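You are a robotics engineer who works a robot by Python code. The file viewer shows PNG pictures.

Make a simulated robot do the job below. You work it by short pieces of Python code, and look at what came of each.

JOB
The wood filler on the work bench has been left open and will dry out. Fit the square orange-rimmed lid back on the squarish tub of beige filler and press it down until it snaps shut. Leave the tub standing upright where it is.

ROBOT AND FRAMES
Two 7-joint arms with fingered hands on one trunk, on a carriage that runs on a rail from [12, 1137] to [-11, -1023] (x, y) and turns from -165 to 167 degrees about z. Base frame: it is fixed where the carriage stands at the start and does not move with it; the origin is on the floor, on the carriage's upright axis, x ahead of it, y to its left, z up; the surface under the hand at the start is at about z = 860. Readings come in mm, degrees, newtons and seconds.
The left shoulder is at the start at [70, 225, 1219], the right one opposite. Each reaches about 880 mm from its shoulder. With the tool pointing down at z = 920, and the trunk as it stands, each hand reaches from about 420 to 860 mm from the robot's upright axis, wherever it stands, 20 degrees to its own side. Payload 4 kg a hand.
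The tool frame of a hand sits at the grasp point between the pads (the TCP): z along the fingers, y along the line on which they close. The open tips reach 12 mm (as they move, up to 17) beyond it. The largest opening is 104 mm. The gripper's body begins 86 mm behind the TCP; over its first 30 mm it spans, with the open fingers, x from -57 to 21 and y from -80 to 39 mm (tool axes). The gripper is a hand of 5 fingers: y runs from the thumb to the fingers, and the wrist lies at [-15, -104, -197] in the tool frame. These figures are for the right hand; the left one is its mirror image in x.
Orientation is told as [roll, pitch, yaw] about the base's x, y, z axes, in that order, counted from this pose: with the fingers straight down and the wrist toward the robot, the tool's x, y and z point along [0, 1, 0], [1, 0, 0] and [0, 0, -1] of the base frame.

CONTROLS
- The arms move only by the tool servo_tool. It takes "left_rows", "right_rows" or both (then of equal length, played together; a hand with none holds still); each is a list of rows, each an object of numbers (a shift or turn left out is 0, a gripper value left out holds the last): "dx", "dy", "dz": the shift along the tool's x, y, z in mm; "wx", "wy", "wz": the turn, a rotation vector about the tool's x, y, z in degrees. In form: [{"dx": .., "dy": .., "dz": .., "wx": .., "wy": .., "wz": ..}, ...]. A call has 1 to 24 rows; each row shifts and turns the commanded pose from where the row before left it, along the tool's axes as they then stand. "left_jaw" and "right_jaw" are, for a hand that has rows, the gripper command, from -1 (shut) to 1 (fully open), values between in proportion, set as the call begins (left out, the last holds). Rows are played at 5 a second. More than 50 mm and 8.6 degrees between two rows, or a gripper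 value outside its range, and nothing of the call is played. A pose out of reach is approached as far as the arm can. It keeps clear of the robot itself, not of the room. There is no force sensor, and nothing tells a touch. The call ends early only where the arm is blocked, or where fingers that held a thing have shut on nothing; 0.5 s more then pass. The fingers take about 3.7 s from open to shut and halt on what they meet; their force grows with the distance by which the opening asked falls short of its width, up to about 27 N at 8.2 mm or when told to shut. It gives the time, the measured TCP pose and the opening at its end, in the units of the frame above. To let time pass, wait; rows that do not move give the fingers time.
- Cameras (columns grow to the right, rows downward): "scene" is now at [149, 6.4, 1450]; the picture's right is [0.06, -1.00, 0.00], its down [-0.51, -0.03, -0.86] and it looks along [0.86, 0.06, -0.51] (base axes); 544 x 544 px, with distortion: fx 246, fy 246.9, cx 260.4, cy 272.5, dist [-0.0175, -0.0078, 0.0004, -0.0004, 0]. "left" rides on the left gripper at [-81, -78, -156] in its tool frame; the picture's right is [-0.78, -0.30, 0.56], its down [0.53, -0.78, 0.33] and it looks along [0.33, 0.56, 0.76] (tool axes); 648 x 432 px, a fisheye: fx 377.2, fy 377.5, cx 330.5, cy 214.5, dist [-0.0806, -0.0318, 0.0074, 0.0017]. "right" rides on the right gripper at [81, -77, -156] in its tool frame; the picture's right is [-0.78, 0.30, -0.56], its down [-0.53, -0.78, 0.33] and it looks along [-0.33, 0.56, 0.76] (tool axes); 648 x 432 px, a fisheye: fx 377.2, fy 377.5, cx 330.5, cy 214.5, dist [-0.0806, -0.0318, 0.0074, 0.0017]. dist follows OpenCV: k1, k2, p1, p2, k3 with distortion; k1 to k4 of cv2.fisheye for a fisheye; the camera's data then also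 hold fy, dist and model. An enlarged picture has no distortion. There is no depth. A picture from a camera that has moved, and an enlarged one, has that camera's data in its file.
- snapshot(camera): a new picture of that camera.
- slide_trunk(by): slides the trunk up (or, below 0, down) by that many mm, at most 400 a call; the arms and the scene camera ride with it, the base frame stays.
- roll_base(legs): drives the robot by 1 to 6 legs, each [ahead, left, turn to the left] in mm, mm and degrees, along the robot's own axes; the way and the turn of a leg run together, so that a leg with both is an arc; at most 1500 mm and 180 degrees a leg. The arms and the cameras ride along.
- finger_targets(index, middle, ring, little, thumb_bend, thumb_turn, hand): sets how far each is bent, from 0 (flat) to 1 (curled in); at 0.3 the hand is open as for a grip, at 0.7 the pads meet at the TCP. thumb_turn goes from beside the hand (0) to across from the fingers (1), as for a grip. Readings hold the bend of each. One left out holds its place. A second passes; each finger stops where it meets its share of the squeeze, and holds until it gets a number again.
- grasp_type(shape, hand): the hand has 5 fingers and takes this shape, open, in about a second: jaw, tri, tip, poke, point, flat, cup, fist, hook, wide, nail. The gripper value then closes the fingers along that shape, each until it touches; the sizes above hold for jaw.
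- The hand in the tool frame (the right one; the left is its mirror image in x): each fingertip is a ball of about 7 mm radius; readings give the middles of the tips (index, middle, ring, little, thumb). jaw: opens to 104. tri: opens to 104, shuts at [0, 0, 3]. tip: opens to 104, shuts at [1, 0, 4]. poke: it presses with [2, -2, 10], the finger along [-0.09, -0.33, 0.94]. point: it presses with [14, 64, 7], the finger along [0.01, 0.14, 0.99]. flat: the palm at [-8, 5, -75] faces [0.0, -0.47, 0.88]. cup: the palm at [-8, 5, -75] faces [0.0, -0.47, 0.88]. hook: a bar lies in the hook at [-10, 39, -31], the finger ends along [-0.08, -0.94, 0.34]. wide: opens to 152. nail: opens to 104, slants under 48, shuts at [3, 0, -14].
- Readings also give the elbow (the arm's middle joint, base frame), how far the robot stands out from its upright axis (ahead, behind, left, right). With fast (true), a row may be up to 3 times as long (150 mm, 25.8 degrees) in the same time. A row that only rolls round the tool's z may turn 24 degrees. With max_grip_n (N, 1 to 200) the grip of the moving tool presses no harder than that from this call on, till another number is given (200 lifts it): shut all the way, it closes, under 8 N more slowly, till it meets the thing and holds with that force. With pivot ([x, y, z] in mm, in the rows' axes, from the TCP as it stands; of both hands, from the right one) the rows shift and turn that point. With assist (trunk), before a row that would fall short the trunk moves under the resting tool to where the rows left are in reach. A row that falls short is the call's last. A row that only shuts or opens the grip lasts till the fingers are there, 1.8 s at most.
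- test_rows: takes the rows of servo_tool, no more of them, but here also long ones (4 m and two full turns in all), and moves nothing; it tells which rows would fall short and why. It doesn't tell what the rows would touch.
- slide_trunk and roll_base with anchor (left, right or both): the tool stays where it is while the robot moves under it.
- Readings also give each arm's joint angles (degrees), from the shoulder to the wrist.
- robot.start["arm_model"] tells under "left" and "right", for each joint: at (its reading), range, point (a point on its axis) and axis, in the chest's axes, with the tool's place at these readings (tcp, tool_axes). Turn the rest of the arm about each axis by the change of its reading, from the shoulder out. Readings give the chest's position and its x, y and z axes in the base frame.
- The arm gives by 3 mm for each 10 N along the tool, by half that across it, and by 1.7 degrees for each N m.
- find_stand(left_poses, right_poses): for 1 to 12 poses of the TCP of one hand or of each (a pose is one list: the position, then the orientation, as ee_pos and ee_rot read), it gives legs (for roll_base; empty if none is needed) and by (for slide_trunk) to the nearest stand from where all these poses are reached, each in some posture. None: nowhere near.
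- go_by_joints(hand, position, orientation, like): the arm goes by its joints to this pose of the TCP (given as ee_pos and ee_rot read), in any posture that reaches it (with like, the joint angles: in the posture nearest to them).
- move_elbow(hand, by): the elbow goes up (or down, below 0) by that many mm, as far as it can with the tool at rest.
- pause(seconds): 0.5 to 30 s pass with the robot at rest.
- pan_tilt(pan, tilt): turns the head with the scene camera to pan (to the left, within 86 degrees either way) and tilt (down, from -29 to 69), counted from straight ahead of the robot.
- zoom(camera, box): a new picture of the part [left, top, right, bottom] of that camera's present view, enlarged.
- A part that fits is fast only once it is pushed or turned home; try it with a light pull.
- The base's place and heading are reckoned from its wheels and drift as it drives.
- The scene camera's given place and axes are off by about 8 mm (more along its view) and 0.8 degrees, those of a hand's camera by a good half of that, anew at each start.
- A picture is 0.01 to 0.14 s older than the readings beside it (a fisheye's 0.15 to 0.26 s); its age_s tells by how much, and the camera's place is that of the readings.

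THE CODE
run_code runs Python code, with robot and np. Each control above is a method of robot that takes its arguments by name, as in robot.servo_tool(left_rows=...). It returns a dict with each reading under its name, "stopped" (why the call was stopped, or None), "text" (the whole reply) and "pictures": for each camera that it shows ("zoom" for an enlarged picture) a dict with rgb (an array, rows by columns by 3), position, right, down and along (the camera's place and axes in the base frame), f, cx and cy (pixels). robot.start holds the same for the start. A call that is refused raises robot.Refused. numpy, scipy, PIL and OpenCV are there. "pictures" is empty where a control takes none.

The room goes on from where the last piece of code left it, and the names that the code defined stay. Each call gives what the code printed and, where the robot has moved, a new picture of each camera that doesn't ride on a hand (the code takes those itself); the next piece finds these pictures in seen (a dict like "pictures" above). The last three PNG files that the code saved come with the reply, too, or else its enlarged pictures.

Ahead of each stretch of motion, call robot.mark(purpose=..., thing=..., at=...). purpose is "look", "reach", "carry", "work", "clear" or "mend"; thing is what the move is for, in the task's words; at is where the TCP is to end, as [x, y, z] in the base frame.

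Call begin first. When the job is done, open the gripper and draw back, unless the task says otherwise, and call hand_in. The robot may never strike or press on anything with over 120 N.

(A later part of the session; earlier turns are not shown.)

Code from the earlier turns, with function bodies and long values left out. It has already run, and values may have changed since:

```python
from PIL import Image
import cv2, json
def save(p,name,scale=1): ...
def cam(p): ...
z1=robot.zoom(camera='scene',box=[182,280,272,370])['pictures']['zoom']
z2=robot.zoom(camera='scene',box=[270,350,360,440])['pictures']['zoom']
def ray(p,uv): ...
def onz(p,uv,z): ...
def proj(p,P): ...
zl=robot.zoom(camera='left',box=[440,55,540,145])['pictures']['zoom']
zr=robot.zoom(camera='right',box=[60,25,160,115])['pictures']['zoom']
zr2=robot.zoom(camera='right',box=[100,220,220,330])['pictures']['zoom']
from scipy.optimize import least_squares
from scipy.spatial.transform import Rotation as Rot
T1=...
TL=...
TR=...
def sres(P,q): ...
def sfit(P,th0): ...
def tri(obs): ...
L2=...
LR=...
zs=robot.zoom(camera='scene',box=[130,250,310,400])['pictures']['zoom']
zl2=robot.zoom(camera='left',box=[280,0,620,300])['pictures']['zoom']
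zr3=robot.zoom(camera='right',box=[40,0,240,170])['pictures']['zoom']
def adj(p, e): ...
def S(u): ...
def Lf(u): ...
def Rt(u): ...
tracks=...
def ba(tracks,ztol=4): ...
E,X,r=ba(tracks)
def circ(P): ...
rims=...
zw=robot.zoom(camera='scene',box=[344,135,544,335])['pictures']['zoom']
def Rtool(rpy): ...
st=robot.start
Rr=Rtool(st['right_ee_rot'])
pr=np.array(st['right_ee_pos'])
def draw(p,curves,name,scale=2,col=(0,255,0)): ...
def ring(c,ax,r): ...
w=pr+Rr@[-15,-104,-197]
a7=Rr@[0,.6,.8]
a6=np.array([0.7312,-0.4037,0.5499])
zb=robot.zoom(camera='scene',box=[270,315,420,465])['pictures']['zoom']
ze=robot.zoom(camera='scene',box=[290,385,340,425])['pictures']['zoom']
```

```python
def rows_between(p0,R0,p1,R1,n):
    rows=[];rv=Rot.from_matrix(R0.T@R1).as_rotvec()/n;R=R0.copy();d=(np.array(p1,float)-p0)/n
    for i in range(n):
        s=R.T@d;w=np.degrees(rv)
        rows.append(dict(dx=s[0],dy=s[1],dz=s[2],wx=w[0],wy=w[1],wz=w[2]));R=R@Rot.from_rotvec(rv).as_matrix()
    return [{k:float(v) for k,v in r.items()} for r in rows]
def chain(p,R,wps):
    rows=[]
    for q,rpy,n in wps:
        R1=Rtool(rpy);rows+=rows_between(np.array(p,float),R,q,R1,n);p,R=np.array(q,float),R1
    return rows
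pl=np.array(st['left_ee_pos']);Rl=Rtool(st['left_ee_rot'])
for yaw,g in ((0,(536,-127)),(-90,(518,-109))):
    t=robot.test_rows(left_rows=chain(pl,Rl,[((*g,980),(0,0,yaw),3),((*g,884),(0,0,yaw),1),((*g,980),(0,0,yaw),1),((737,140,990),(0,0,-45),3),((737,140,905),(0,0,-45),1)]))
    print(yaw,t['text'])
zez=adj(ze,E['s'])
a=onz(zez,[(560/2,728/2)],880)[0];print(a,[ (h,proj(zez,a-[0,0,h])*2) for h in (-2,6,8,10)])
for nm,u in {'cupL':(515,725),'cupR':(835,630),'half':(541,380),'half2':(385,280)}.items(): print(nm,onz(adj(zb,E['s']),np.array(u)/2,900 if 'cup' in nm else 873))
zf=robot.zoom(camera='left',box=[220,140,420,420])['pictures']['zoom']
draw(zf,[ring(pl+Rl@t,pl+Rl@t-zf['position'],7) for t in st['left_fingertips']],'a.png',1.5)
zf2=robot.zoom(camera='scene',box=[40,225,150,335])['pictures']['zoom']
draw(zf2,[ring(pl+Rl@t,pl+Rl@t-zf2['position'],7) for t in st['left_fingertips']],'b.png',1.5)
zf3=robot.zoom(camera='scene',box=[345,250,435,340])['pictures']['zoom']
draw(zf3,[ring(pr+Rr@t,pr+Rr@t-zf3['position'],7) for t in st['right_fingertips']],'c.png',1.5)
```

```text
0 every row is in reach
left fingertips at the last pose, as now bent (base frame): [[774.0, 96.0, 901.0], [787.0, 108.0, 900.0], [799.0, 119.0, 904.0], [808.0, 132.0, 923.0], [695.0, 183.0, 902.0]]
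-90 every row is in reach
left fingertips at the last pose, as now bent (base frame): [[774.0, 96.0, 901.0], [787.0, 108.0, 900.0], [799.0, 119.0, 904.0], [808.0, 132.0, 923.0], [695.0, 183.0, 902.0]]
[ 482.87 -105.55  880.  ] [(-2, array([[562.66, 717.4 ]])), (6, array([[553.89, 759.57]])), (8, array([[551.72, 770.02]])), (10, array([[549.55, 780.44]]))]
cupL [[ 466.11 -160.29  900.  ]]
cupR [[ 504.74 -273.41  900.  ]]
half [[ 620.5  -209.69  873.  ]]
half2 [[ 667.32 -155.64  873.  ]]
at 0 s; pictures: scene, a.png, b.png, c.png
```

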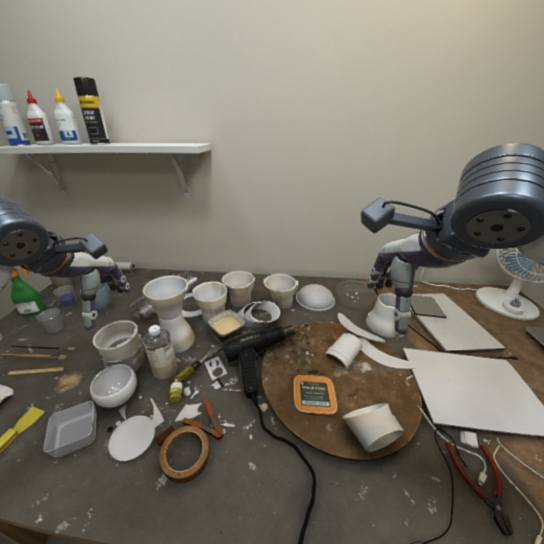

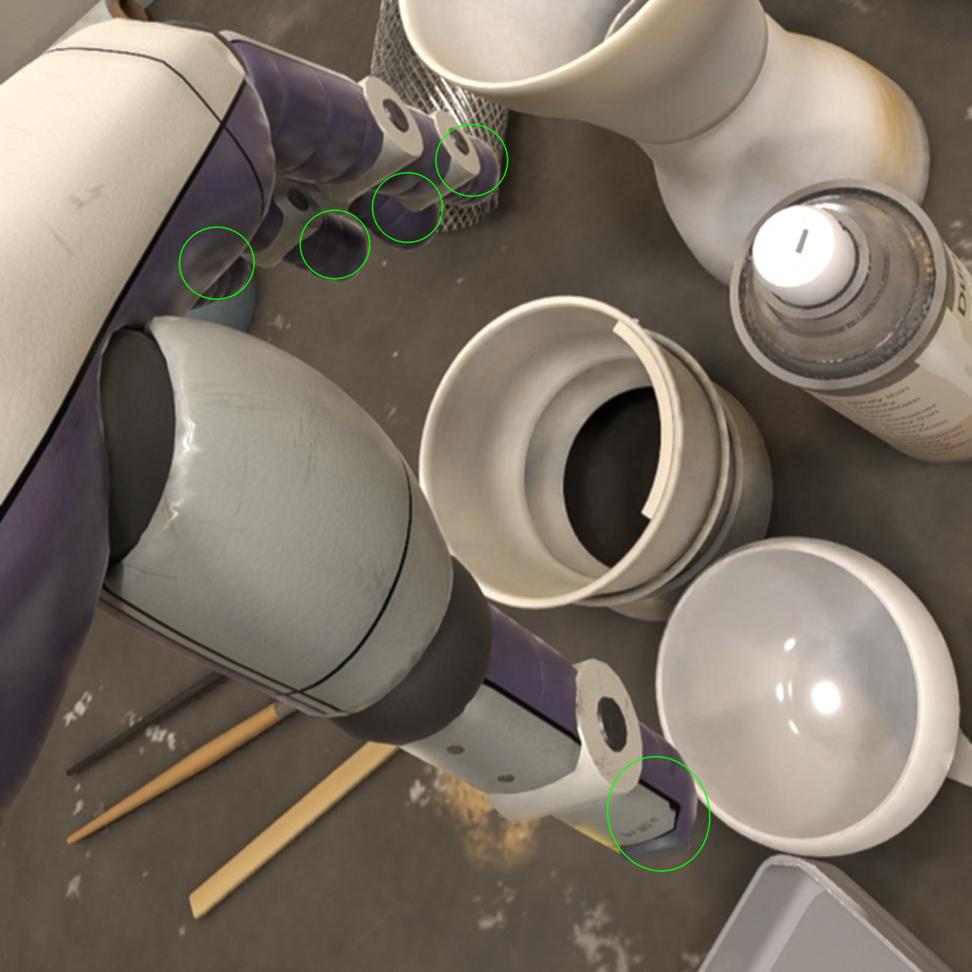

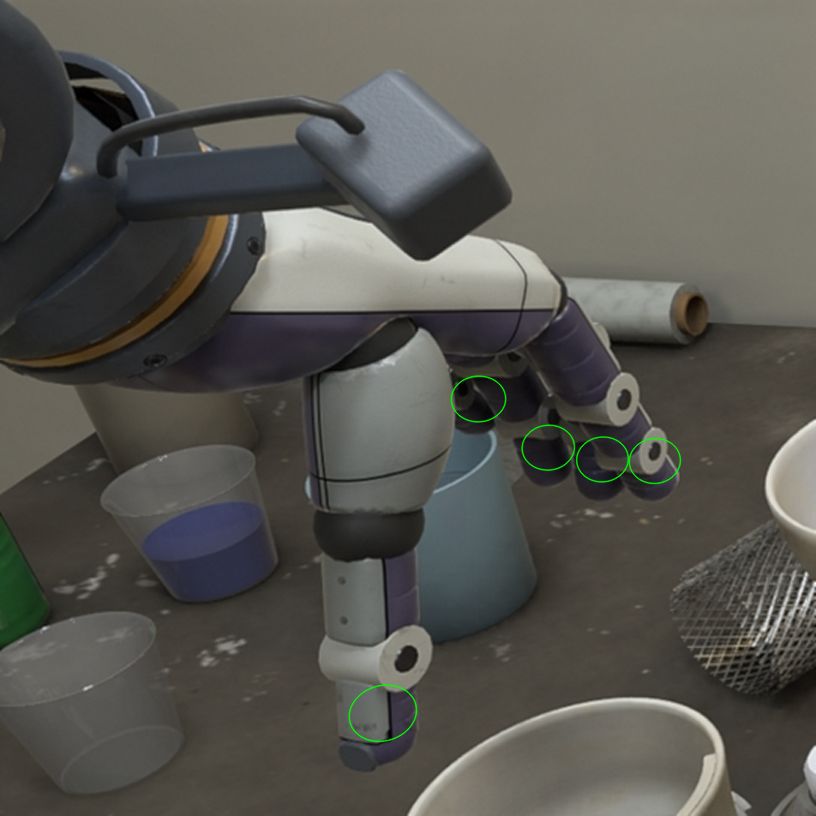

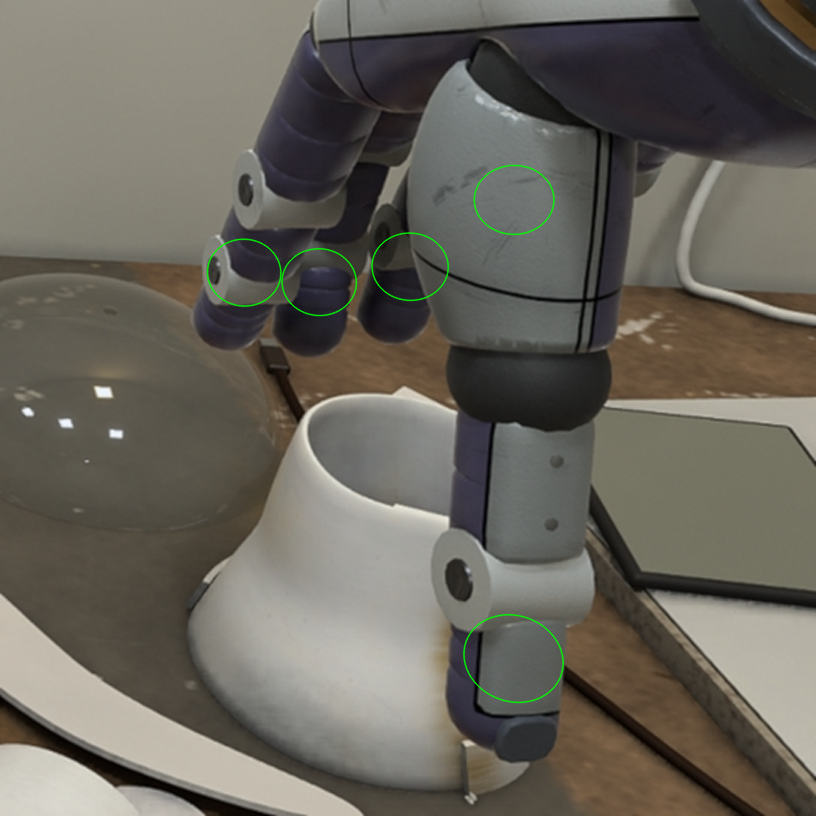

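```python
from scipy.interpolate import CubicSpline, PchipInterpolator
def rows_from(p,R,poses):
    rows=[];p=np.array(p,float)
    for q,R1 in poses:
        s=R.T@(q-p);w=np.degrees(Rot.from_matrix(R.T@R1).as_rotvec())
        rows.append({k:float(v) for k,v in zip(('dx','dy','dz','wx','wy','wz'),np.r_[s,w])});p,R=q,R1
    return rows
def smooth(wps,n):
    # wps: list of (pos,rpy); eased, flowing path
    W=np.array([np.r_[a,b] for a,b in wps],float)
    s=np.r_[0,np.cumsum(np.linalg.norm(np.diff(W[:,:3],axis=0),axis=1)+np.linalg.norm(np.diff(W[:,3:],axis=0),axis=1))];s/=s[-1]
    f=PchipInterpolator(s,W);t=np.arange(1,n+1)/n;t=0.3*t+0.7*(3*t**2-2*t**3)
    return rows_from(W[0,:3],Rtool(W[0,3:]),[(f(x)[:3],Rtool(f(x)[3:])) for x in t])
def mx(rows): return max(np.linalg.norm([r['dx'],r['dy'],r['dz']]) for r in rows),max(np.linalg.norm([r['wx'],r['wy'],r['wz']]) for r in rows)
def show(r):
    for k in r:
        if k.startswith('left') or k in('clock','stopped','chest position'): print(k,r[k])
rows=smooth([(pl,st['left_ee_rot']),((519,-60,1000),(0,0,-82)),((518,-109,935),(0,0,-90))],17);print(mx(rows))
print(robot.test_rows(left_rows=rows)['text'])
robot.mark(purpose='reach',thing='square orange-rimmed lid',at=[518,-109,935])
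r=robot.grasp_type(shape='wide',hand='left');print(r['left_grip_width'],r['left_fingertips'])
r=robot.servo_tool(left_rows=rows,left_jaw=0.6);show(r);print(r['pictures'].keys())
r1=r
L1=robot.snapshot(camera='left')['pictures']['left'];save(L1,'a.png',2)
```

```text
(np.float64(39.35091531161725), np.float64(7.750837751785037))
every row is in reach
left fingertips at the last pose, as now bent (base frame): [[513.0, -166.0, 931.0], [530.0, -167.0, 930.0], [547.0, -168.0, 934.0], [562.0, -165.0, 953.0], [518.0, -49.0, 932.0]]
149.4 [[-5.9, 81.7, -13.3], [11.6, 81.7, -11.9], [27.1, 79.2, -12.6], [45.4, 74.9, -34.2], [0.1, -82.5, -13.7]]
stopped None
clock 4.8
left_ee_pos [516.9, -107.5, 932.8]
left_ee_rot [0.1, 0.0, -89.8]
left_grip_width 122.2
left_shape wide
left_bend [0.26, 0.25, 0.24, 0.19, 0.0, 1.0]
left_fingertips [[-6.3, 67.5, -2.0], [10.6, 67.5, -1.6], [27.3, 68.3, -4.6], [43.1, 64.9, -25.0], [0.0, -67.8, -4.7]]
left_joint angles [55.9, 7.0, -56.3, 82.5, 69.2, -77.2, -30.8]
left_elbow [356.6, 251.0, 1036.5]
left joints allow a turn about the tool's z of [80.0, -110.0]
chest position [0.3, 1.0, 1218.2]
dict_keys([])
at 5 s; pictures: scene, a.png
```

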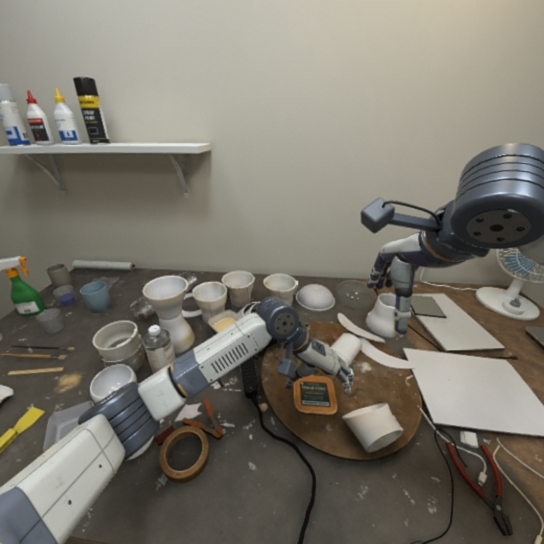

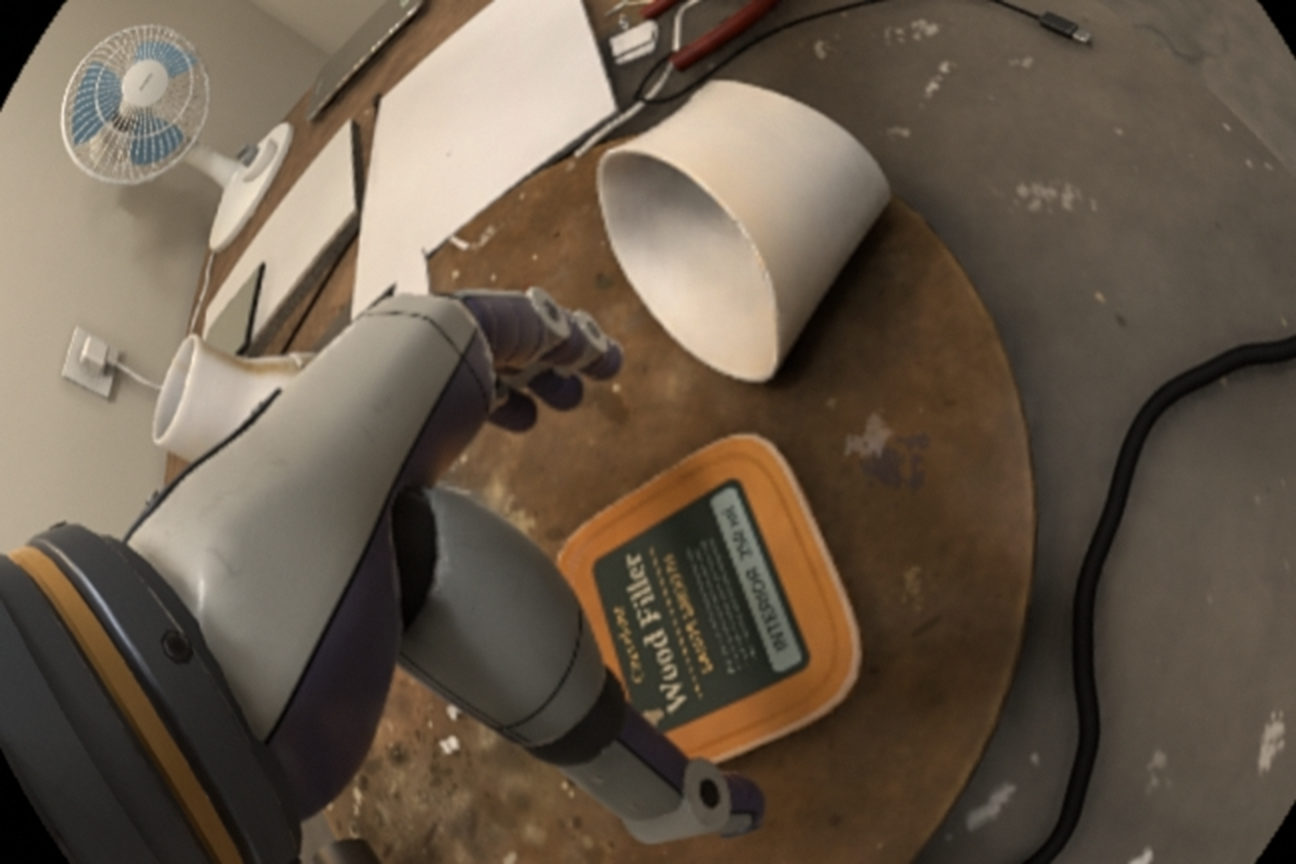

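```python
zl3=robot.zoom(camera='left',box=[260,190,490,410])['pictures']['zoom'];save(zl3,'a.png',1.5)
zs3=robot.zoom(camera='scene',box=[270,335,380,445])['pictures']['zoom']
def tips(r): return np.array(r['left_ee_pos'])+np.array(r['left_fingertips'])@Rtool(r['left_ee_rot']).T
rr=robot.snapshot(camera='right');print(rr.keys())
draw(zs3,[ring(t,t-zs3['position'],7) for t in tips(r1)],'b.png',2)
zr4=robot.zoom(camera='right',box=[90,200,250,350])['pictures']['zoom']
draw(zr4,[ring(t,t-zr4['position'],7) for t in tips(r1)],'c.png',1.5)
print(cam(L1));print(cam(zl3));print(cam(zs3));print(cam(zr4));print(rr['text'])
```

```text
dict_keys(['stopped', 'text', 'taken', 'pictures'])
{'position': array([ 436.4,  -30.6, 1088.5]), 'right': array([-0.78,  0.3 , -0.56]), 'down': array([ 0.53,  0.78, -0.33]), 'along': array([ 0.33, -0.56, -0.76]), 'f': 377.2, 'cx': 330.5, 'cy': 214.5, 'fy': 377.5, 'dist': array([-0.08, -0.03,  0.01,  0.  ]), 'model': 'fisheye', 'age_s': 0.225}
{'position': array([ 436.4,  -30.6, 1088.5]), 'right': array([-0.78,  0.3 , -0.56]), 'down': array([ 0.53,  0.78, -0.33]), 'along': array([ 0.33, -0.56, -0.76]), 'f': 863.9, 'cx': 186.6, 'cy': 72.0, 'age_s': 0.225}
{'position': array([ 149.1,    6.1, 1450. ]), 'right': array([ 0.06, -1.  , -0.  ]), 'down': array([-0.51, -0.03, -0.86]), 'along': array([ 0.86,  0.06, -0.51]), 'f': 1189.7, 'cx': -46.0, 'cy': -301.8, 'age_s': 0.044}
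{'position': array([ 411.3, -100.2, 1366.1]), 'right': array([ 0.3 , -0.78,  0.56]), 'down': array([-0.78, -0.53, -0.33]), 'along': array([ 0.56, -0.33, -0.76]), 'f': 1013.6, 'cx': 868.4, 'cy': 103.3, 'age_s': 0.19}
taken
at 5 s; pictures: a.png, b.png, c.png
```

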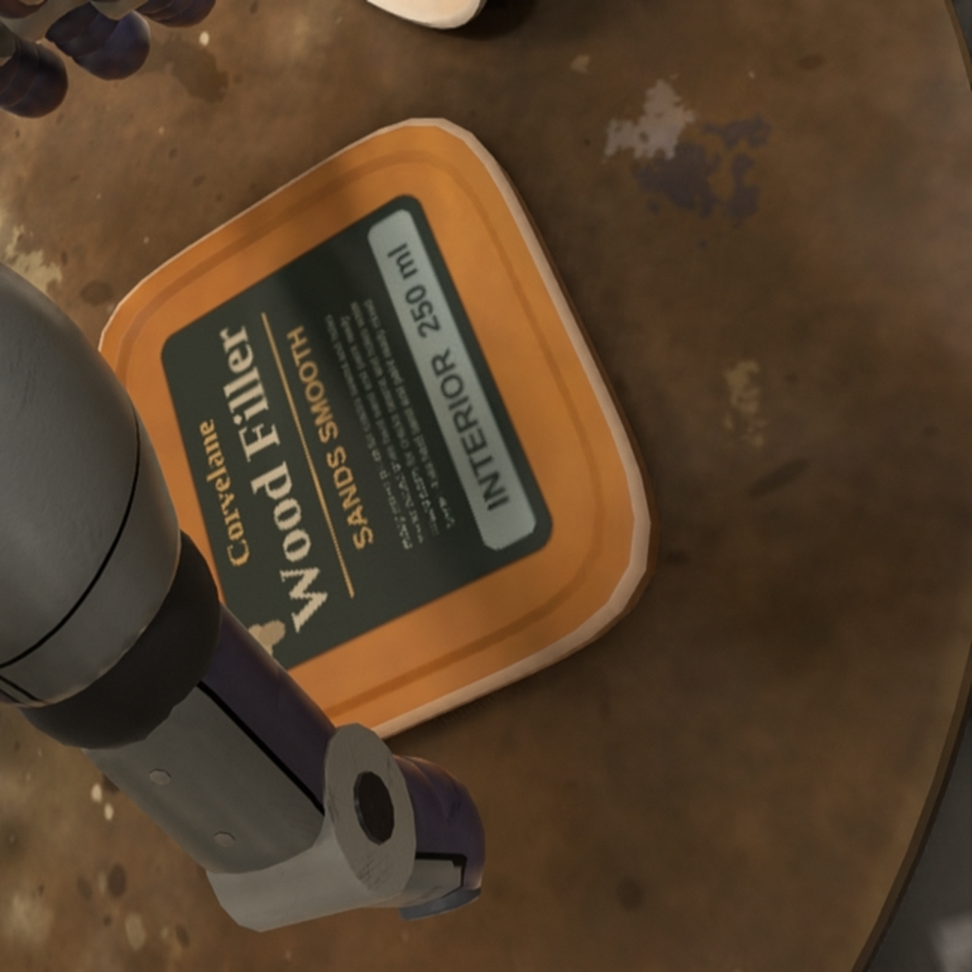

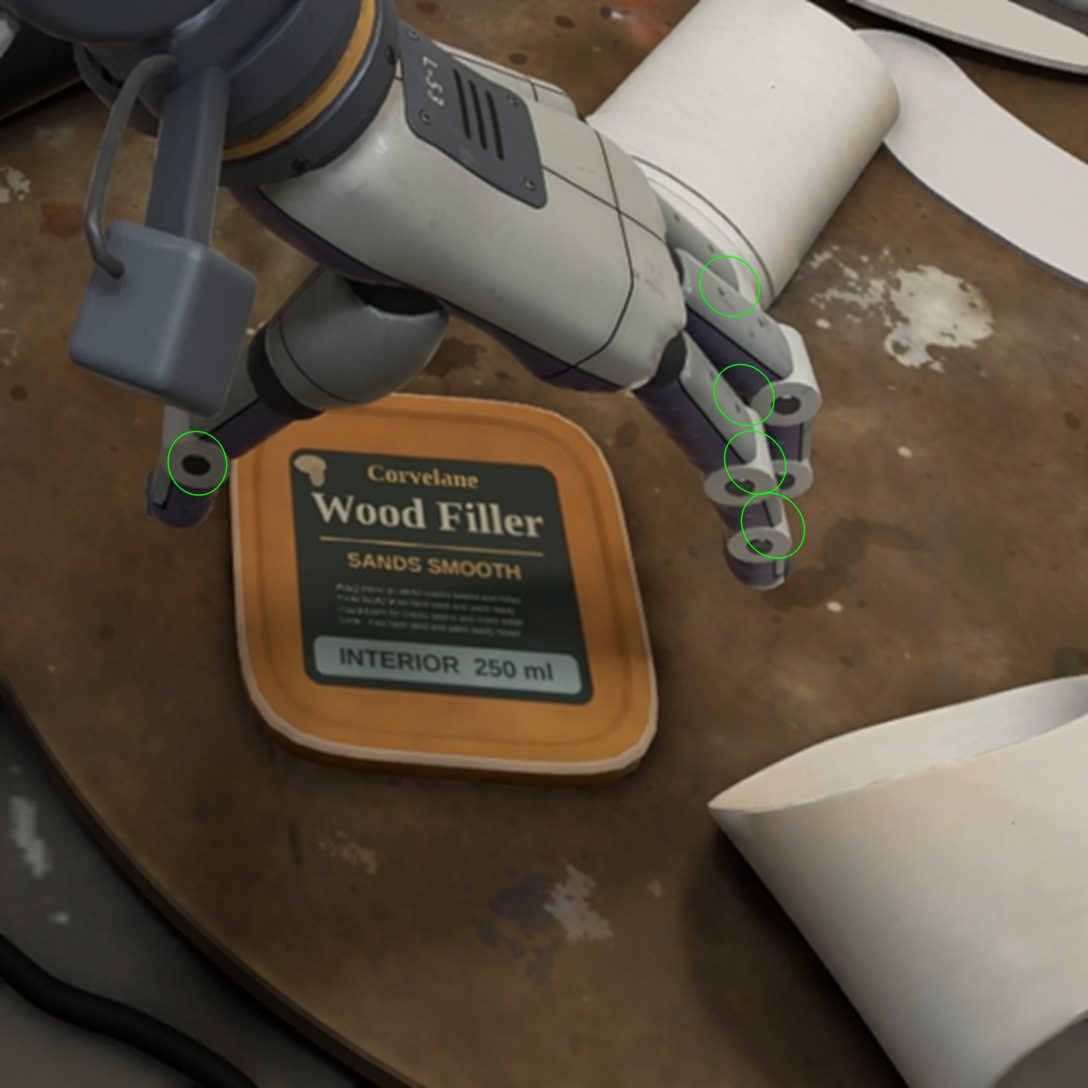

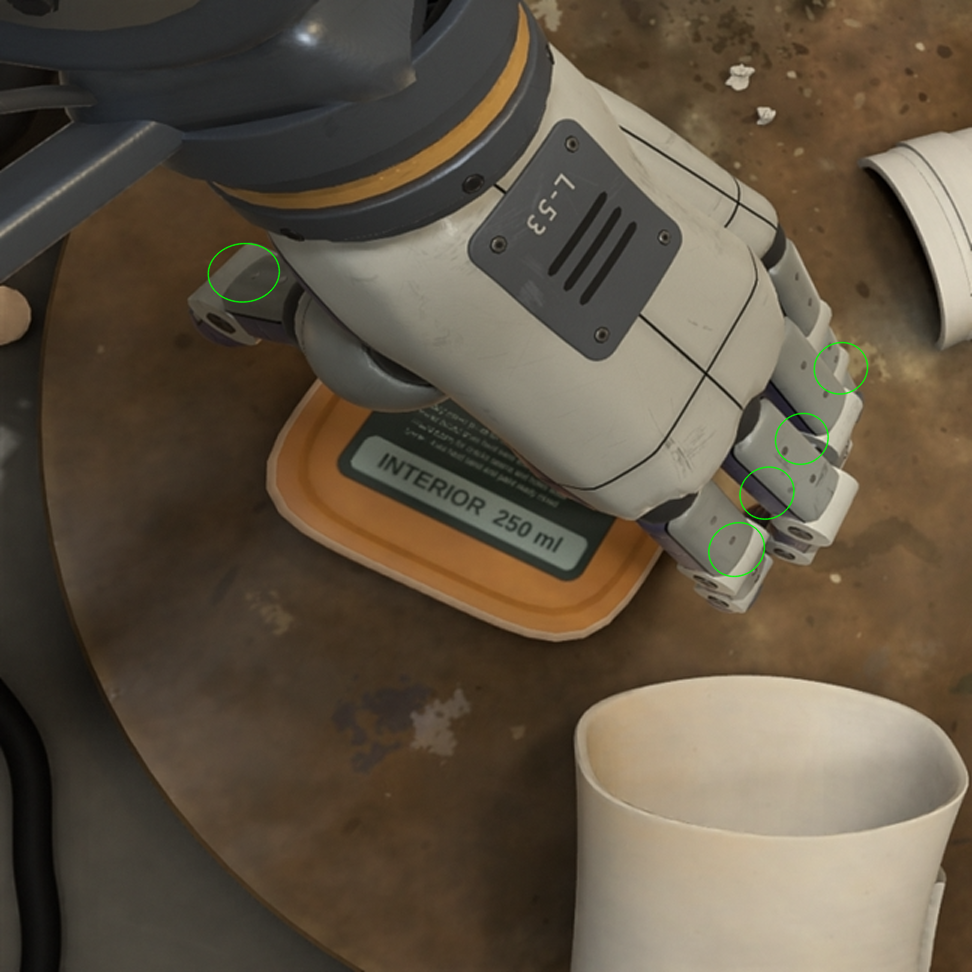

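```python
def O(c,p,u,s): return (c,p,(np.array(u,float)+.5)/s-.5)
tracks2=[(t,None) for t,_ in tracks]+[
([O('l',zl3,(204,38),1.5),O('s',zs3,(835,606),2),O('r',zr4,(835,578),1.5)],None),
([O('l',zl3,(581,64),1.5),O('s',zs3,(654,888),2),O('r',zr4,(517,733),1.5)],None),
([O('l',zl3,(264,314),1.5),O('s',zs3,(544,554),2),O('r',zr2,(433,311),1)],None),
([O('l',zl3,(353,597),1.5),O('s',zs3,(320,538),2),O('r',zr2,(295,228),1)],None),
([O('l',L1,(449,745),2),O('l',zl2,(851,333),1.5),O('s',zb,(264,267),2),O('r',zr4,(740,77),1.5)],None),
([O('l',L1,(453,712),2),O('l',zl2,(896,320),1.5),O('s',zb,(298,284),2),O('r',zr4,(765,116),1.5)],None)]
tl0=np.array([[-6,59,3],[11,59,4],[28,60,0],[43,57,-19],[0,-60,2]],float)
TL0=pl+tl0@Rl.T;TR0=pr+(tl0*[-1,1,1])@Rr.T;t1=tips(r1)
known=[(O('s',zf2,u,1.5),TL0[i]) for i,u in ((0,(652,478)),(1,(600,479)),(2,(546,465)),(4,(381,738)))]+[(O('s',zf3,u,1.5),TR0[i]) for i,u in ((0,(228,319)),(1,(310,324)),(2,(395,311)),(4,(497,705)))]+[(O('l',zf,u,1.5),TL0[i]) for i,u in ((0,(465,165)),(1,(404,212)),(2,(334,246)),(4,(648,800)))]+[(O('s',zs3,(180,497),2),t1[4]),(O('s',zs3,(760,555),2),t1[0]),(O('l',zl3,(112,43),1.5),t1[1]),(O('l',zl3,(31,82),1.5),t1[2])]
def ortho(p,x0,x1,y0,y1,z,res):
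    xs=np.arange(x1,x0,-res);ys=np.arange(y1,y0,-res);Y,Xg=np.meshgrid(ys,xs)
    P=np.stack([Xg.ravel(),Y.ravel(),np.full(Xg.size,float(z))],1)
    u=proj(p,P).reshape(*Xg.shape,2).astype(np.float32)
    u[(((P-p['position'])@p['along'])<=0).reshape(Xg.shape)]=-10
    h,w=p['rgb'].shape[:2]
    return cv2.remap(p['rgb'],u[...,0],u[...,1],cv2.INTER_LINEAR),(u[...,0]>1)&(u[...,1]>1)&(u[...,0]<w-2)&(u[...,1]<h-2)
def automatch(pics,box,z,res=.5,h=24,sr=24,nmax=80,thr=.8):
    G=[]
    for c,p in pics:
        im,m=ortho(adj(p,E[c]),*box,z,res);g=np.log(cv2.cvtColor(im,cv2.COLOR_RGB2GRAY).astype(np.float32)+10)
        G.append((cv2.GaussianBlur(g,(0,0),1.2)-cv2.GaussianBlur(g,(0,0),7),cv2.erode(m.astype(np.uint8),np.ones((2*h+15,)*2))))
    g0,m0=G[0];m0=m0.copy();b=h+sr+1;m0[:b]=0;m0[-b:]=0;m0[:,:b]=0;m0[:,-b:]=0
    pts=cv2.goodFeaturesToTrack(np.clip(g0,-.08,.08),nmax,.01,30,mask=m0,blockSize=15).reshape(-1,2).astype(int);out=[]
    W=lambda u,v:[box[1]-v*res,box[3]-u*res,z]
    for u,v in pts:
        t=[(pics[0][0],pics[0][1],proj(adj(pics[0][1],E[pics[0][0]]),W(u,v))[0])]
        for (c,p),(g,m) in zip(pics[1:],G[1:]):
            if not m[v,u]: continue
            s=cv2.matchTemplate(g[v-h-sr:v+h+sr+1,u-h-sr:u+h+sr+1],g0[v-h:v+h+1,u-h:u+h+1],cv2.TM_CCOEFF_NORMED)
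            j,i=np.unravel_index(s.argmax(),s.shape)
            if s[j,i]<thr or min(i,j)==0 or max(i,j)==2*sr: continue
            di=.5*(s[j,i-1]-s[j,i+1])/(s[j,i-1]-2*s[j,i]+s[j,i+1]);dj=.5*(s[j-1,i]-s[j+1,i])/(s[j-1,i]-2*s[j,i]+s[j+1,i])
            t.append((c,p,proj(adj(p,E[c]),W(u+i+di-sr,v+j+dj-sr))[0]))
        if len(t)>1: out.append((t,None))
    return out
def ba2(tracks,known,E0,pose_sig=(.4,.06)):
    obs=[(k,c,p,u) for k,(t,_) in enumerate(tracks) for c,p,u in t]+[(-1-k,*o) for k,(o,_) in enumerate(known)]
    keys=sorted({(c,)+tuple(np.round(p['position']/3).astype(int)) for _,c,p,_ in obs if c=='l'})
    ti=np.array([o[0] for o in obs]);ci=np.array(['slr'.index(o[1]) for o in obs])
    pi=np.array([keys.index((c,)+tuple(np.round(p['position']/3).astype(int))) if c=='l' else len(keys) for _,c,p,_ in obs])
    Rm=np.array([np.stack([p['right'],p['down'],p['along']],1) for _,_,p,_ in obs]);P0=np.array([o[2]['position'] for o in obs])
    dc=np.array([np.linalg.solve(R,ray(p,u)[0]) for R,(_,_,p,u) in zip(Rm,obs)]);KX=np.array([x for _,x in known]);n=len(tracks);fr=ti>=0
    def core(v):
        e=v[:18].reshape(3,6)[ci]+np.vstack([v[18:].reshape(-1,6),np.zeros(6)])[pi]
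        o=P0+np.einsum('nij,nj->ni',Rm,e[:,:3]);d=np.einsum('nij,nj->ni',Rm,Rot.from_rotvec(np.radians(e[:,3:])).apply(dc));d/=np.linalg.norm(d,axis=1,keepdims=True)
        M=np.eye(3)-d[:,:,None]*d[:,None,:];A=np.zeros((n,3,3));b=np.zeros((n,3))
        np.add.at(A,ti[fr],M[fr]);np.add.at(b,ti[fr],np.einsum('nij,nj->ni',M,o)[fr])
        X=np.linalg.solve(A,b[...,None])[...,0];XX=np.where(fr[:,None],X[np.maximum(ti,0)],KX[np.maximum(-1-ti,0)])
        return X,np.cross(XX-o,d)
    def f(v):
        X,res=core(v)
        return np.r_[(res/np.where(fr,.3,1.2)[:,None]).ravel(),v[:18]/np.array([5,5,8,.5,.5,.5]+[3,3,4,.3,.3,.3]*2),(v[18:].reshape(-1,6)/np.repeat(pose_sig,3)).ravel()]
    r=least_squares(f,np.r_[E0['s'],E0['l'],E0['r'],np.zeros(6*len(keys))],loss='cauchy',f_scale=2.5)
    X,res=core(r.x);sd=np.sqrt(np.diag(np.linalg.inv(r.jac.T@r.jac)))
    print('sd',sd[:18].reshape(3,6),'\nmedian res',np.median(np.linalg.norm(res[fr],axis=1)),'known',np.linalg.norm(res[~fr],axis=1))
    return dict(zip('slr',r.x[:18].reshape(3,6))),X
E,X=ba2(tracks2,known,E);print(E);print(X)
a1=automatch([('s',zb),('l',zl3),('r',zr2),('r',zr4)],(380,700,-300,20),870)
a2=automatch([('l',zl2),('s',zs),('r',zr3),('s',zb)],(400,850,-200,350),862,nmax=200)
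print(len(a1),len(a2))
E,X=ba2(tracks2+a1+a2,known,E);print(E);print(X)
```

```text
sd [[1.79 1.2  0.8  0.12 0.16 0.07]
 [0.74 0.86 1.29 0.17 0.13 0.09]
 [1.41 1.73 1.31 0.17 0.2  0.12]] 
median res 0.24435819826231558 known [0.5  0.53 0.52 0.18 0.82 0.82 0.92 0.21 0.92 0.37 0.83 2.35 1.05 1.65
 0.69 1.32]
{'s': array([-2.97, -5.31, -3.99,  0.31,  0.41, -0.4 ]), 'l': array([  1.68,  -0.27, -10.82,   0.05,   0.19,  -0.2 ]), 'r': array([  2.47, -10.64,  -2.76,   0.03,  -0.02,   0.09])}
[[ 624.57   73.13  912.7 ]
 [ 531.29   51.36  901.65]
 [ 625.26  196.57  868.2 ]
 [ 651.14  161.9   866.2 ]
 [ 595.94  124.35  866.22]
 [ 568.81  159.93  867.14]
 [ 558.01  222.87  867.39]
 [ 558.4   147.18  866.57]
 [ 647.85  -11.65  880.14]
 [ 672.44 -105.85  879.04]
 [ 506.76  332.93  867.65]
 [ 744.84   86.14  865.37]
 [ 591.94  297.54 1023.71]
 [ 564.56  -79.62  884.45]
 [ 607.71  -72.28  878.63]
 [ 664.6  -118.87  877.89]
 [ 539.   -213.15  876.33]
 [ 464.36 -151.86  876.52]
 [ 536.4  -132.05  895.59]
 [ 543.54  -80.1   884.57]
 [ 671.25 -104.98  880.13]
 [ 662.98 -118.47  880.64]]
36 83
sd [[1.32 1.06 0.69 0.11 0.12 0.07]
 [0.61 0.69 1.14 0.13 0.1  0.09]
 [1.04 1.18 1.05 0.13 0.16 0.09]] 
median res 0.07758931674157732 known [0.54 0.69 0.77 0.55 1.   0.92 1.04 0.04 0.78 0.23 0.6  2.28 0.91 1.73
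 0.92 1.63]
{'s': array([-1.66, -4.82, -3.91,  0.35,  0.29, -0.41]), 'l': array([  1.6 ,   0.14, -11.13,   0.17,   0.16,  -0.17]), 'r': array([ 2.  , -8.68, -2.74,  0.19,  0.01,  0.25])}
[[ 624.59   73.15  912.73]
 [ 531.33   51.38  901.46]
 [ 625.55  196.73  868.11]
 [ 651.37  162.02  866.23]
 [ 596.13  124.45  866.11]
 [ 569.06  160.07  866.9 ]
 [ 558.35  223.1   867.03]
 [ 558.64  147.31  866.31]
 [ 647.77  -11.58  880.37]
 [ 672.12 -105.66  879.52]
 [ 507.42  333.6   866.13]
 [ 744.87   86.08  865.99]
 [ 592.45  297.85 1023.05]
 [ 564.29  -79.53  885.06]
 [ 607.54  -72.17  879.02]
 [ 664.44 -118.68  878.25]
 [ 538.5  -212.54  877.62]
 [ 464.22 -151.58  877.37]
 [ 536.08 -131.81  896.44]
 [ 543.31  -80.    885.25]
 [ 670.9  -104.83  880.7 ]
 [ 662.6  -118.28  881.25]
 [ 553.69 -119.05  885.42]
 [ 509.39  -90.92  885.47]
 [ 538.12 -104.5   885.5 ]
 [ 547.22  -86.98  885.6 ]
 [ 550.85 -136.59  885.26]
 [ 563.4   -96.65  885.55]
 [ 565.27  -76.69  885.62]
 [ 663.99 -118.3   880.96]
 [ 523.59 -126.43  885.25]
 [ 509.49 -114.28  885.33]
 [ 508.49 -137.63  885.45]
 [ 506.43  -75.83  885.55]
 [ 523.47  -85.57  885.35]
 [ 566.03 -141.51  885.37]
 [ 465.15 -133.81  877.38]
 [ 465.92  -85.02  877.77]
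 [ 609.91 -132.79  878.59]
 [ 628.11 -113.5   878.63]
 [ 523.05 -103.08  885.31]
 [ 663.08  -98.35  880.3 ]
 [ 483.27  -64.82  884.34]
 [ 656.53 -131.93  881.13]
 [ 451.88 -125.48  877.33]
 [ 537.69 -121.53  885.44]
 [ 536.66 -198.47  876.8 ]
 [ 563.58  -38.88  878.42]
 [ 538.25 -217.83  877.66]
 [ 563.33 -168.82  885.21]
 [ 520.31 -212.33  880.09]
 [ 549.38 -168.37  882.63]
 [ 507.4  -193.63  878.54]
 [ 458.61 -160.45  892.64]
 [ 558.7  -195.14  877.75]
 [ 507.32  -49.35  884.81]
 [ 632.04 -136.59  878.69]
 [ 555.   -228.05  877.72]
 [ 573.16  108.98  863.69]
 [ 559.4   146.64  866.86]
 [ 711.63 -114.41  879.4 ]
 [ 575.79  144.06  866.68]
 [ 662.02    8.34  879.33]
 [ 548.23  100.6   863.72]
 [ 534.01  188.71  866.23]
 [ 663.61 -117.65  880.91]
 [ 674.13 -104.67  881.01]
 [ 495.62  208.79  867.06]
 [ 570.02  160.86  866.56]
 [ 615.2   157.17  868.03]
 [ 635.65  248.32  864.14]
 [ 650.5   162.72  866.89]
 [ 577.99   93.04  863.82]
 [ 601.97  166.45  867.55]
 [ 596.35  125.25  866.85]
 [ 512.38  202.8   866.39]
 [ 490.05  260.31  864.8 ]
 [ 633.77  181.6   867.71]
 [ 507.37  304.26  866.5 ]
 [ 609.11  -71.43  879.63]
 [ 788.46  -96.64  879.29]
 [ 637.14   15.05  879.29]
 [ 698.18  -85.9   879.51]
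 [ 652.53  -46.71  879.57]
 [ 783.99 -119.66  879.37]
 [ 579.98   11.4   879.81]
 [ 682.67 -118.79  880.2 ]
 [ 483.71  176.1   866.73]
 [ 490.4   304.99  864.02]
 [ 549.09  193.41  864.91]
 [ 610.86   11.62  879.62]
 [ 772.8    40.54  864.01]
 [ 672.15  -73.68  879.6 ]
 [ 488.19  276.18  864.54]
 [ 608.21  -44.52  879.6 ]
 [ 679.79  -88.61  879.56]
 [ 724.18  -90.84  879.51]
 [ 687.48  236.2   864.2 ]
 [ 551.82  163.93  866.19]
 [ 594.91    9.38  879.76]
 [ 503.46  174.05  866.7 ]
 [ 547.23   76.63  864.55]
 [ 574.83  202.17  863.82]
 [ 663.17  -91.83  880.65]
 [ 727.05 -107.73  879.43]
 [ 644.5    -8.26  879.56]
 [ 692.95  -71.95  879.53]
 [ 614.12  175.33  867.79]
 [ 720.6  -151.39  879.47]
 [ 797.57 -111.12  879.3 ]
 [ 525.45  211.13  866.46]
 [ 696.65 -110.89  879.49]
 [ 689.3  -143.98  879.52]
 [ 542.81  146.57  866.27]
 [ 644.61 -103.8   879.6 ]
 [ 624.13  -34.02  879.67]
 [ 564.89   16.35  879.32]
 [ 745.83 -134.37  879.33]
 [ 629.88  -54.75  879.63]
 [ 612.4   127.51  866.56]
 [ 546.08  213.29  865.51]
 [ 706.07 -153.13  879.57]
 [ 802.65 -136.5   879.42]
 [ 683.81  -59.39  879.52]
 [ 645.66  -75.01  879.5 ]
 [ 659.65  -66.4   879.6 ]
 [ 807.97 -153.44  879.37]
 [ 663.04  233.75  864.2 ]
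 [ 601.11  -23.88  879.6 ]
 [ 717.88 -128.41  879.4 ]
 [ 788.15 -153.77  879.41]
 [ 541.82  119.58  863.77]
 [ 708.24  -98.92  879.5 ]
 [ 623.78    2.48  879.68]
 [ 655.02  -18.83  879.63]
 [ 580.37  -32.84  879.73]
 [ 533.21  299.44  863.99]
 [ 681.49  -43.56  879.48]
 [ 759.97  244.92  864.3 ]
 [ 607.95  142.47  866.76]
 [ 623.54  -84.54  879.55]]
at 5 s; pictures: none, as the robot has not moved
```

```python
del tracks2[18]
def ba2(tracks,known,E0,pose_sig=(.7,.1),fs=.005,verbose=True):
    obs=[(k,c,p,u) for k,(t,_) in enumerate(tracks) for c,p,u in t]+[(-1-k,*o) for k,(o,_) in enumerate(known)]
    cen=[];pi=[]
    for _,c,p,_ in obs:
        if c!='l': pi.append(-1);continue
        j=[i for i,q in enumerate(cen) if np.linalg.norm(q-p['position'])<1.5]
        if not j: cen.append(p['position']);j=[len(cen)-1]
        pi.append(j[0])
    pi=np.array(pi);ti=np.array([o[0] for o in obs]);ci=np.array(['slr'.index(o[1]) for o in obs])
    Rm=np.array([np.stack([p['right'],p['down'],p['along']],1) for _,_,p,_ in obs]);P0=np.array([o[2]['position'] for o in obs])
    dc=np.array([np.linalg.solve(R,ray(p,u)[0]) for R,(_,_,p,u) in zip(Rm,obs)]);KX=np.array([x for _,x in known]);n=len(tracks);fr=ti>=0
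    def core(v):
        e7=v[:21].reshape(3,7)[ci];e=e7[:,:6]+np.vstack([v[21:].reshape(-1,6),np.zeros(6)])[pi];d=dc.copy();d[:,2]*=1+e7[:,6]/100
        o=P0+np.einsum('nij,nj->ni',Rm,e[:,:3]);d=np.einsum('nij,nj->ni',Rm,Rot.from_rotvec(np.radians(e[:,3:])).apply(d));d/=np.linalg.norm(d,axis=1,keepdims=True)
        M=np.eye(3)-d[:,:,None]*d[:,None,:];A=np.zeros((n,3,3));b=np.zeros((n,3))
        np.add.at(A,ti[fr],M[fr]);np.add.at(b,ti[fr],np.einsum('nij,nj->ni',M,o)[fr])
        X=np.linalg.solve(A,b[...,None])[...,0];XX=np.where(fr[:,None],X[np.maximum(ti,0)],KX[np.maximum(-1-ti,0)])
        return X,np.cross(XX-o,d)
    def f(v):
        X,res=core(v)
        return np.r_[(res/np.where(fr,.2,1.2)[:,None]).ravel(),v[:21]/np.array([5,5,10,.5,.5,.5,fs*100]+[3,3,6,.3,.3,.3,fs*100]*2),(v[21:].reshape(-1,6)/np.repeat(pose_sig,3)).ravel()]
    r=least_squares(f,np.r_[np.concatenate([np.r_[E0[c],0][:7] for c in 'slr']),np.zeros(6*len(cen))],loss='cauchy',f_scale=2.5)
    X,res=core(r.x);sd=np.sqrt(np.diag(np.linalg.inv(r.jac.T@r.jac)))
    if verbose: print('cost',r.cost,'\n',r.x[:21].reshape(3,7),'sd',sd[:21].reshape(3,7),'\nposes',r.x[21:].reshape(-1,6),'\nmedian res',np.median(np.linalg.norm(res[fr],axis=1)),'known',np.linalg.norm(res[~fr],axis=1))
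    return dict(zip('slr',r.x[:21].reshape(3,7))),X
adj0=adj
def adj(p,e):
    q=adj0(p,e)
    if len(e)>6:
        q['f']=p['f']*(1+e[6]/100)
        if 'fy' in p:q['fy']=p['fy']*(1+e[6]/100)
    return q
LL=(np.array([(101,340),(120,303),(160,267),(230,219),(310,169),(370,136),(410,119),(443,119),(472,135),(497,168),(540,243),(590,350),(630,440),(646,490),(649,530),(644,575),(622,613),(585,643),(520,677),(450,710),(392,735)])+.5)/1.5-.5
for fs in (.0001,.005):
    E,X=ba2(tracks2+a1+a2,known,E,fs=fs);print(X[[8,13,14,16,17,18]],np.median(X[21:35,2]))
    zt=np.median(X[21:35,2])
    for c,p,T in (('s',z2,L2),('r',zr2,LR),('l',zl3,LL)): print(' ',*sfit(onz(adj(p,E[c]),T,zt-.7),0))
    for z in (912,916):
        for c,p,T in (('s',z1,T1),('l',zl,TL),('r',zr,TR)): print('  tub',z,*sfit(onz(adj(p,E[c]),T,z),45))
```

```text
cost 201.82109859944188 
 [[ -2.15  -4.69  -3.79   0.35   0.33  -0.39  -0.  ]
 [  0.98   0.23 -10.99   0.19   0.25  -0.18  -0.  ]
 [  1.26  -8.69  -2.99   0.16   0.09   0.3   -0.  ]] sd [[1.34 1.1  0.7  0.11 0.12 0.07 0.01]
 [0.71 0.76 1.31 0.14 0.12 0.12 0.01]
 [0.98 0.98 1.03 0.12 0.15 0.09 0.01]] 
poses [[ 0.07 -0.28  0.81  0.1  -0.05  0.12]
 [-0.02  0.29 -1.02 -0.07  0.08 -0.17]] 
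median res 0.06545895214274171 known [0.49 0.61 0.67 0.47 1.02 0.84 1.05 0.24 0.62 0.32 0.42 1.66 1.06 1.51
 1.11 1.8 ]
[[ 647.96  -11.51  880.12]
 [ 564.28  -79.38  884.99]
 [ 607.57  -72.07  878.91]
 [ 538.33 -212.3   877.75]
 [ 464.04 -151.28  877.7 ]
 [ 543.35  -79.81  885.13]] 885.4345471556388
  [ 537.01 -109.04   -0.73   52.28   51.75    4.89] 0.2829143926477513
  [ 537.32 -108.83   -0.4    51.87   52.46    4.75] 0.28707767610874524
  [ 537.58 -109.64   -0.78   51.94   51.91    4.83] 0.1901455411909034
  tub 912 [756.54 153.63  44.93  48.45  48.05   4.8 ] 0.5717674242472767
  tub 912 [752.96 150.46  45.24  48.32  49.     4.72] 0.2593400457172236
  tub 912 [754.03 154.84  44.89  48.91  47.95   4.99] 0.4195671794023857
  tub 916 [752.06 152.56  44.93  48.09  47.7    4.8 ] 0.5675629935175356
  tub 916 [749.8  151.51  45.24  47.83  48.51   4.72] 0.25671535496564446
  tub 916 [751.1  152.67  44.89  48.49  47.54   4.99] 0.41591926963864656
cost 201.36007901141707 
 [[ -1.78  -4.43  -3.71   0.38   0.3   -0.38  -0.02]
 [  0.93   0.16 -10.42   0.18   0.26  -0.18  -0.24]
 [  1.55  -8.7   -2.26   0.17   0.04   0.29  -0.15]] sd [[1.44 1.14 1.33 0.12 0.13 0.07 0.22]
 [0.72 0.77 1.58 0.14 0.12 0.13 0.35]
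 [1.04 0.99 1.66 0.12 0.16 0.09 0.29]] 
poses [[ 0.07 -0.27  0.91  0.09 -0.05  0.12]
 [-0.02  0.28 -1.18 -0.07  0.08 -0.18]] 
median res 0.06658421963932955 known [0.53 0.66 0.71 0.51 1.1  0.9  1.13 0.28 0.63 0.33 0.44 1.53 1.04 1.5
 1.16 1.88]
[[ 647.66  -11.39  880.6 ]
 [ 564.1   -79.27  885.36]
 [ 607.32  -71.93  879.37]
 [ 538.21 -212.09  878.1 ]
 [ 463.99 -151.18  877.98]
 [ 543.2   -79.71  885.48]] 885.7424949352272
  [ 536.9  -108.92   -0.72   52.26   51.71    4.89] 0.28561619079127115
  [ 537.2  -108.71   -0.37   51.83   52.42    4.75] 0.29060969179190305
  [ 537.45 -109.55   -0.78   51.87   51.82    4.83] 0.1883716124240049
  tub 912 [756.69 153.78  44.94  48.49  48.07   4.8 ] 0.5698402571585297
  tub 912 [752.98 150.21  45.23  48.34  49.06   4.72] 0.26054026999560104
  tub 912 [753.94 155.14  44.92  48.94  47.94   4.99] 0.42248663302233364
  tub 916 [752.21 152.71  44.94  48.13  47.71   4.8 ] 0.5656479049062609
  tub 916 [749.83 151.26  45.23  47.85  48.56   4.72] 0.2579009074770053
  tub 916 [751.01 152.96  44.92  48.52  47.52   4.99] 0.41881019017438886
at 5 s; pictures: none, as the robot has not moved
```

```python
def rpy_of(R): return Rot.from_matrix(R@np.array([[0,1,0],[1,0,0],[0,0,-1.]])).as_euler('xyz',degrees=True)
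Rg=Rtool((0,0,-90.7))@Rot.from_euler('x',-1.75,degrees=True).as_matrix();print(rpy_of(Rg))
g=(520.5,-109.4,885.5)
robot.mark(purpose='reach',thing='square orange-rimmed lid',at=list(g))
r=robot.servo_tool(left_rows=smooth([(r1['left_ee_pos'],r1['left_ee_rot']),((520.3,-109.3,905),rpy_of(Rg)),(g,rpy_of(Rg))],7),left_jaw=0.48);show(r);r2=r
print(tips(r))
zl4=robot.zoom(camera='left',box=[250,130,530,430])['pictures']['zoom'];save(zl4,'a.png',1.5)
zs4=robot.zoom(camera='scene',box=[275,355,355,435])['pictures']['zoom']
draw(adj(zs4,E['s']),[ring(t,t-zs4['position'],7) for t in tips(r)],'b.png',2)
```

```text
[  0.    -1.75 -90.7 ]
stopped None
clock 6.6
left_ee_pos [520.7, -110.7, 886.9]
left_ee_rot [0.0, -1.8, -90.4]
left_grip_width 109.9
left_shape wide
left_bend [0.28, 0.28, 0.27, 0.25, 0.22, 0.97]
left_fingertips [[-6.6, 62.8, 0.6], [11.4, 63.4, 1.1], [28.0, 63.9, -2.3], [43.3, 62.0, -22.0], [0.3, -64.2, 0.2]]
left_joint angles [51.8, 6.7, -56.9, 78.3, 68.7, -72.1, -36.9]
left_elbow [345.4, 247.6, 1020.3]
left joints allow a turn about the tool's z of [70.0, -110.0]
chest position [0.3, 1.2, 1218.2]
[[ 513.66 -173.44  888.27]
 [ 531.66 -174.18  887.79]
 [ 548.25 -174.69  891.21]
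 [ 563.57 -172.28  910.84]
 [ 521.45  -46.54  884.68]]
at 7 s; pictures: scene, a.png, b.png
```

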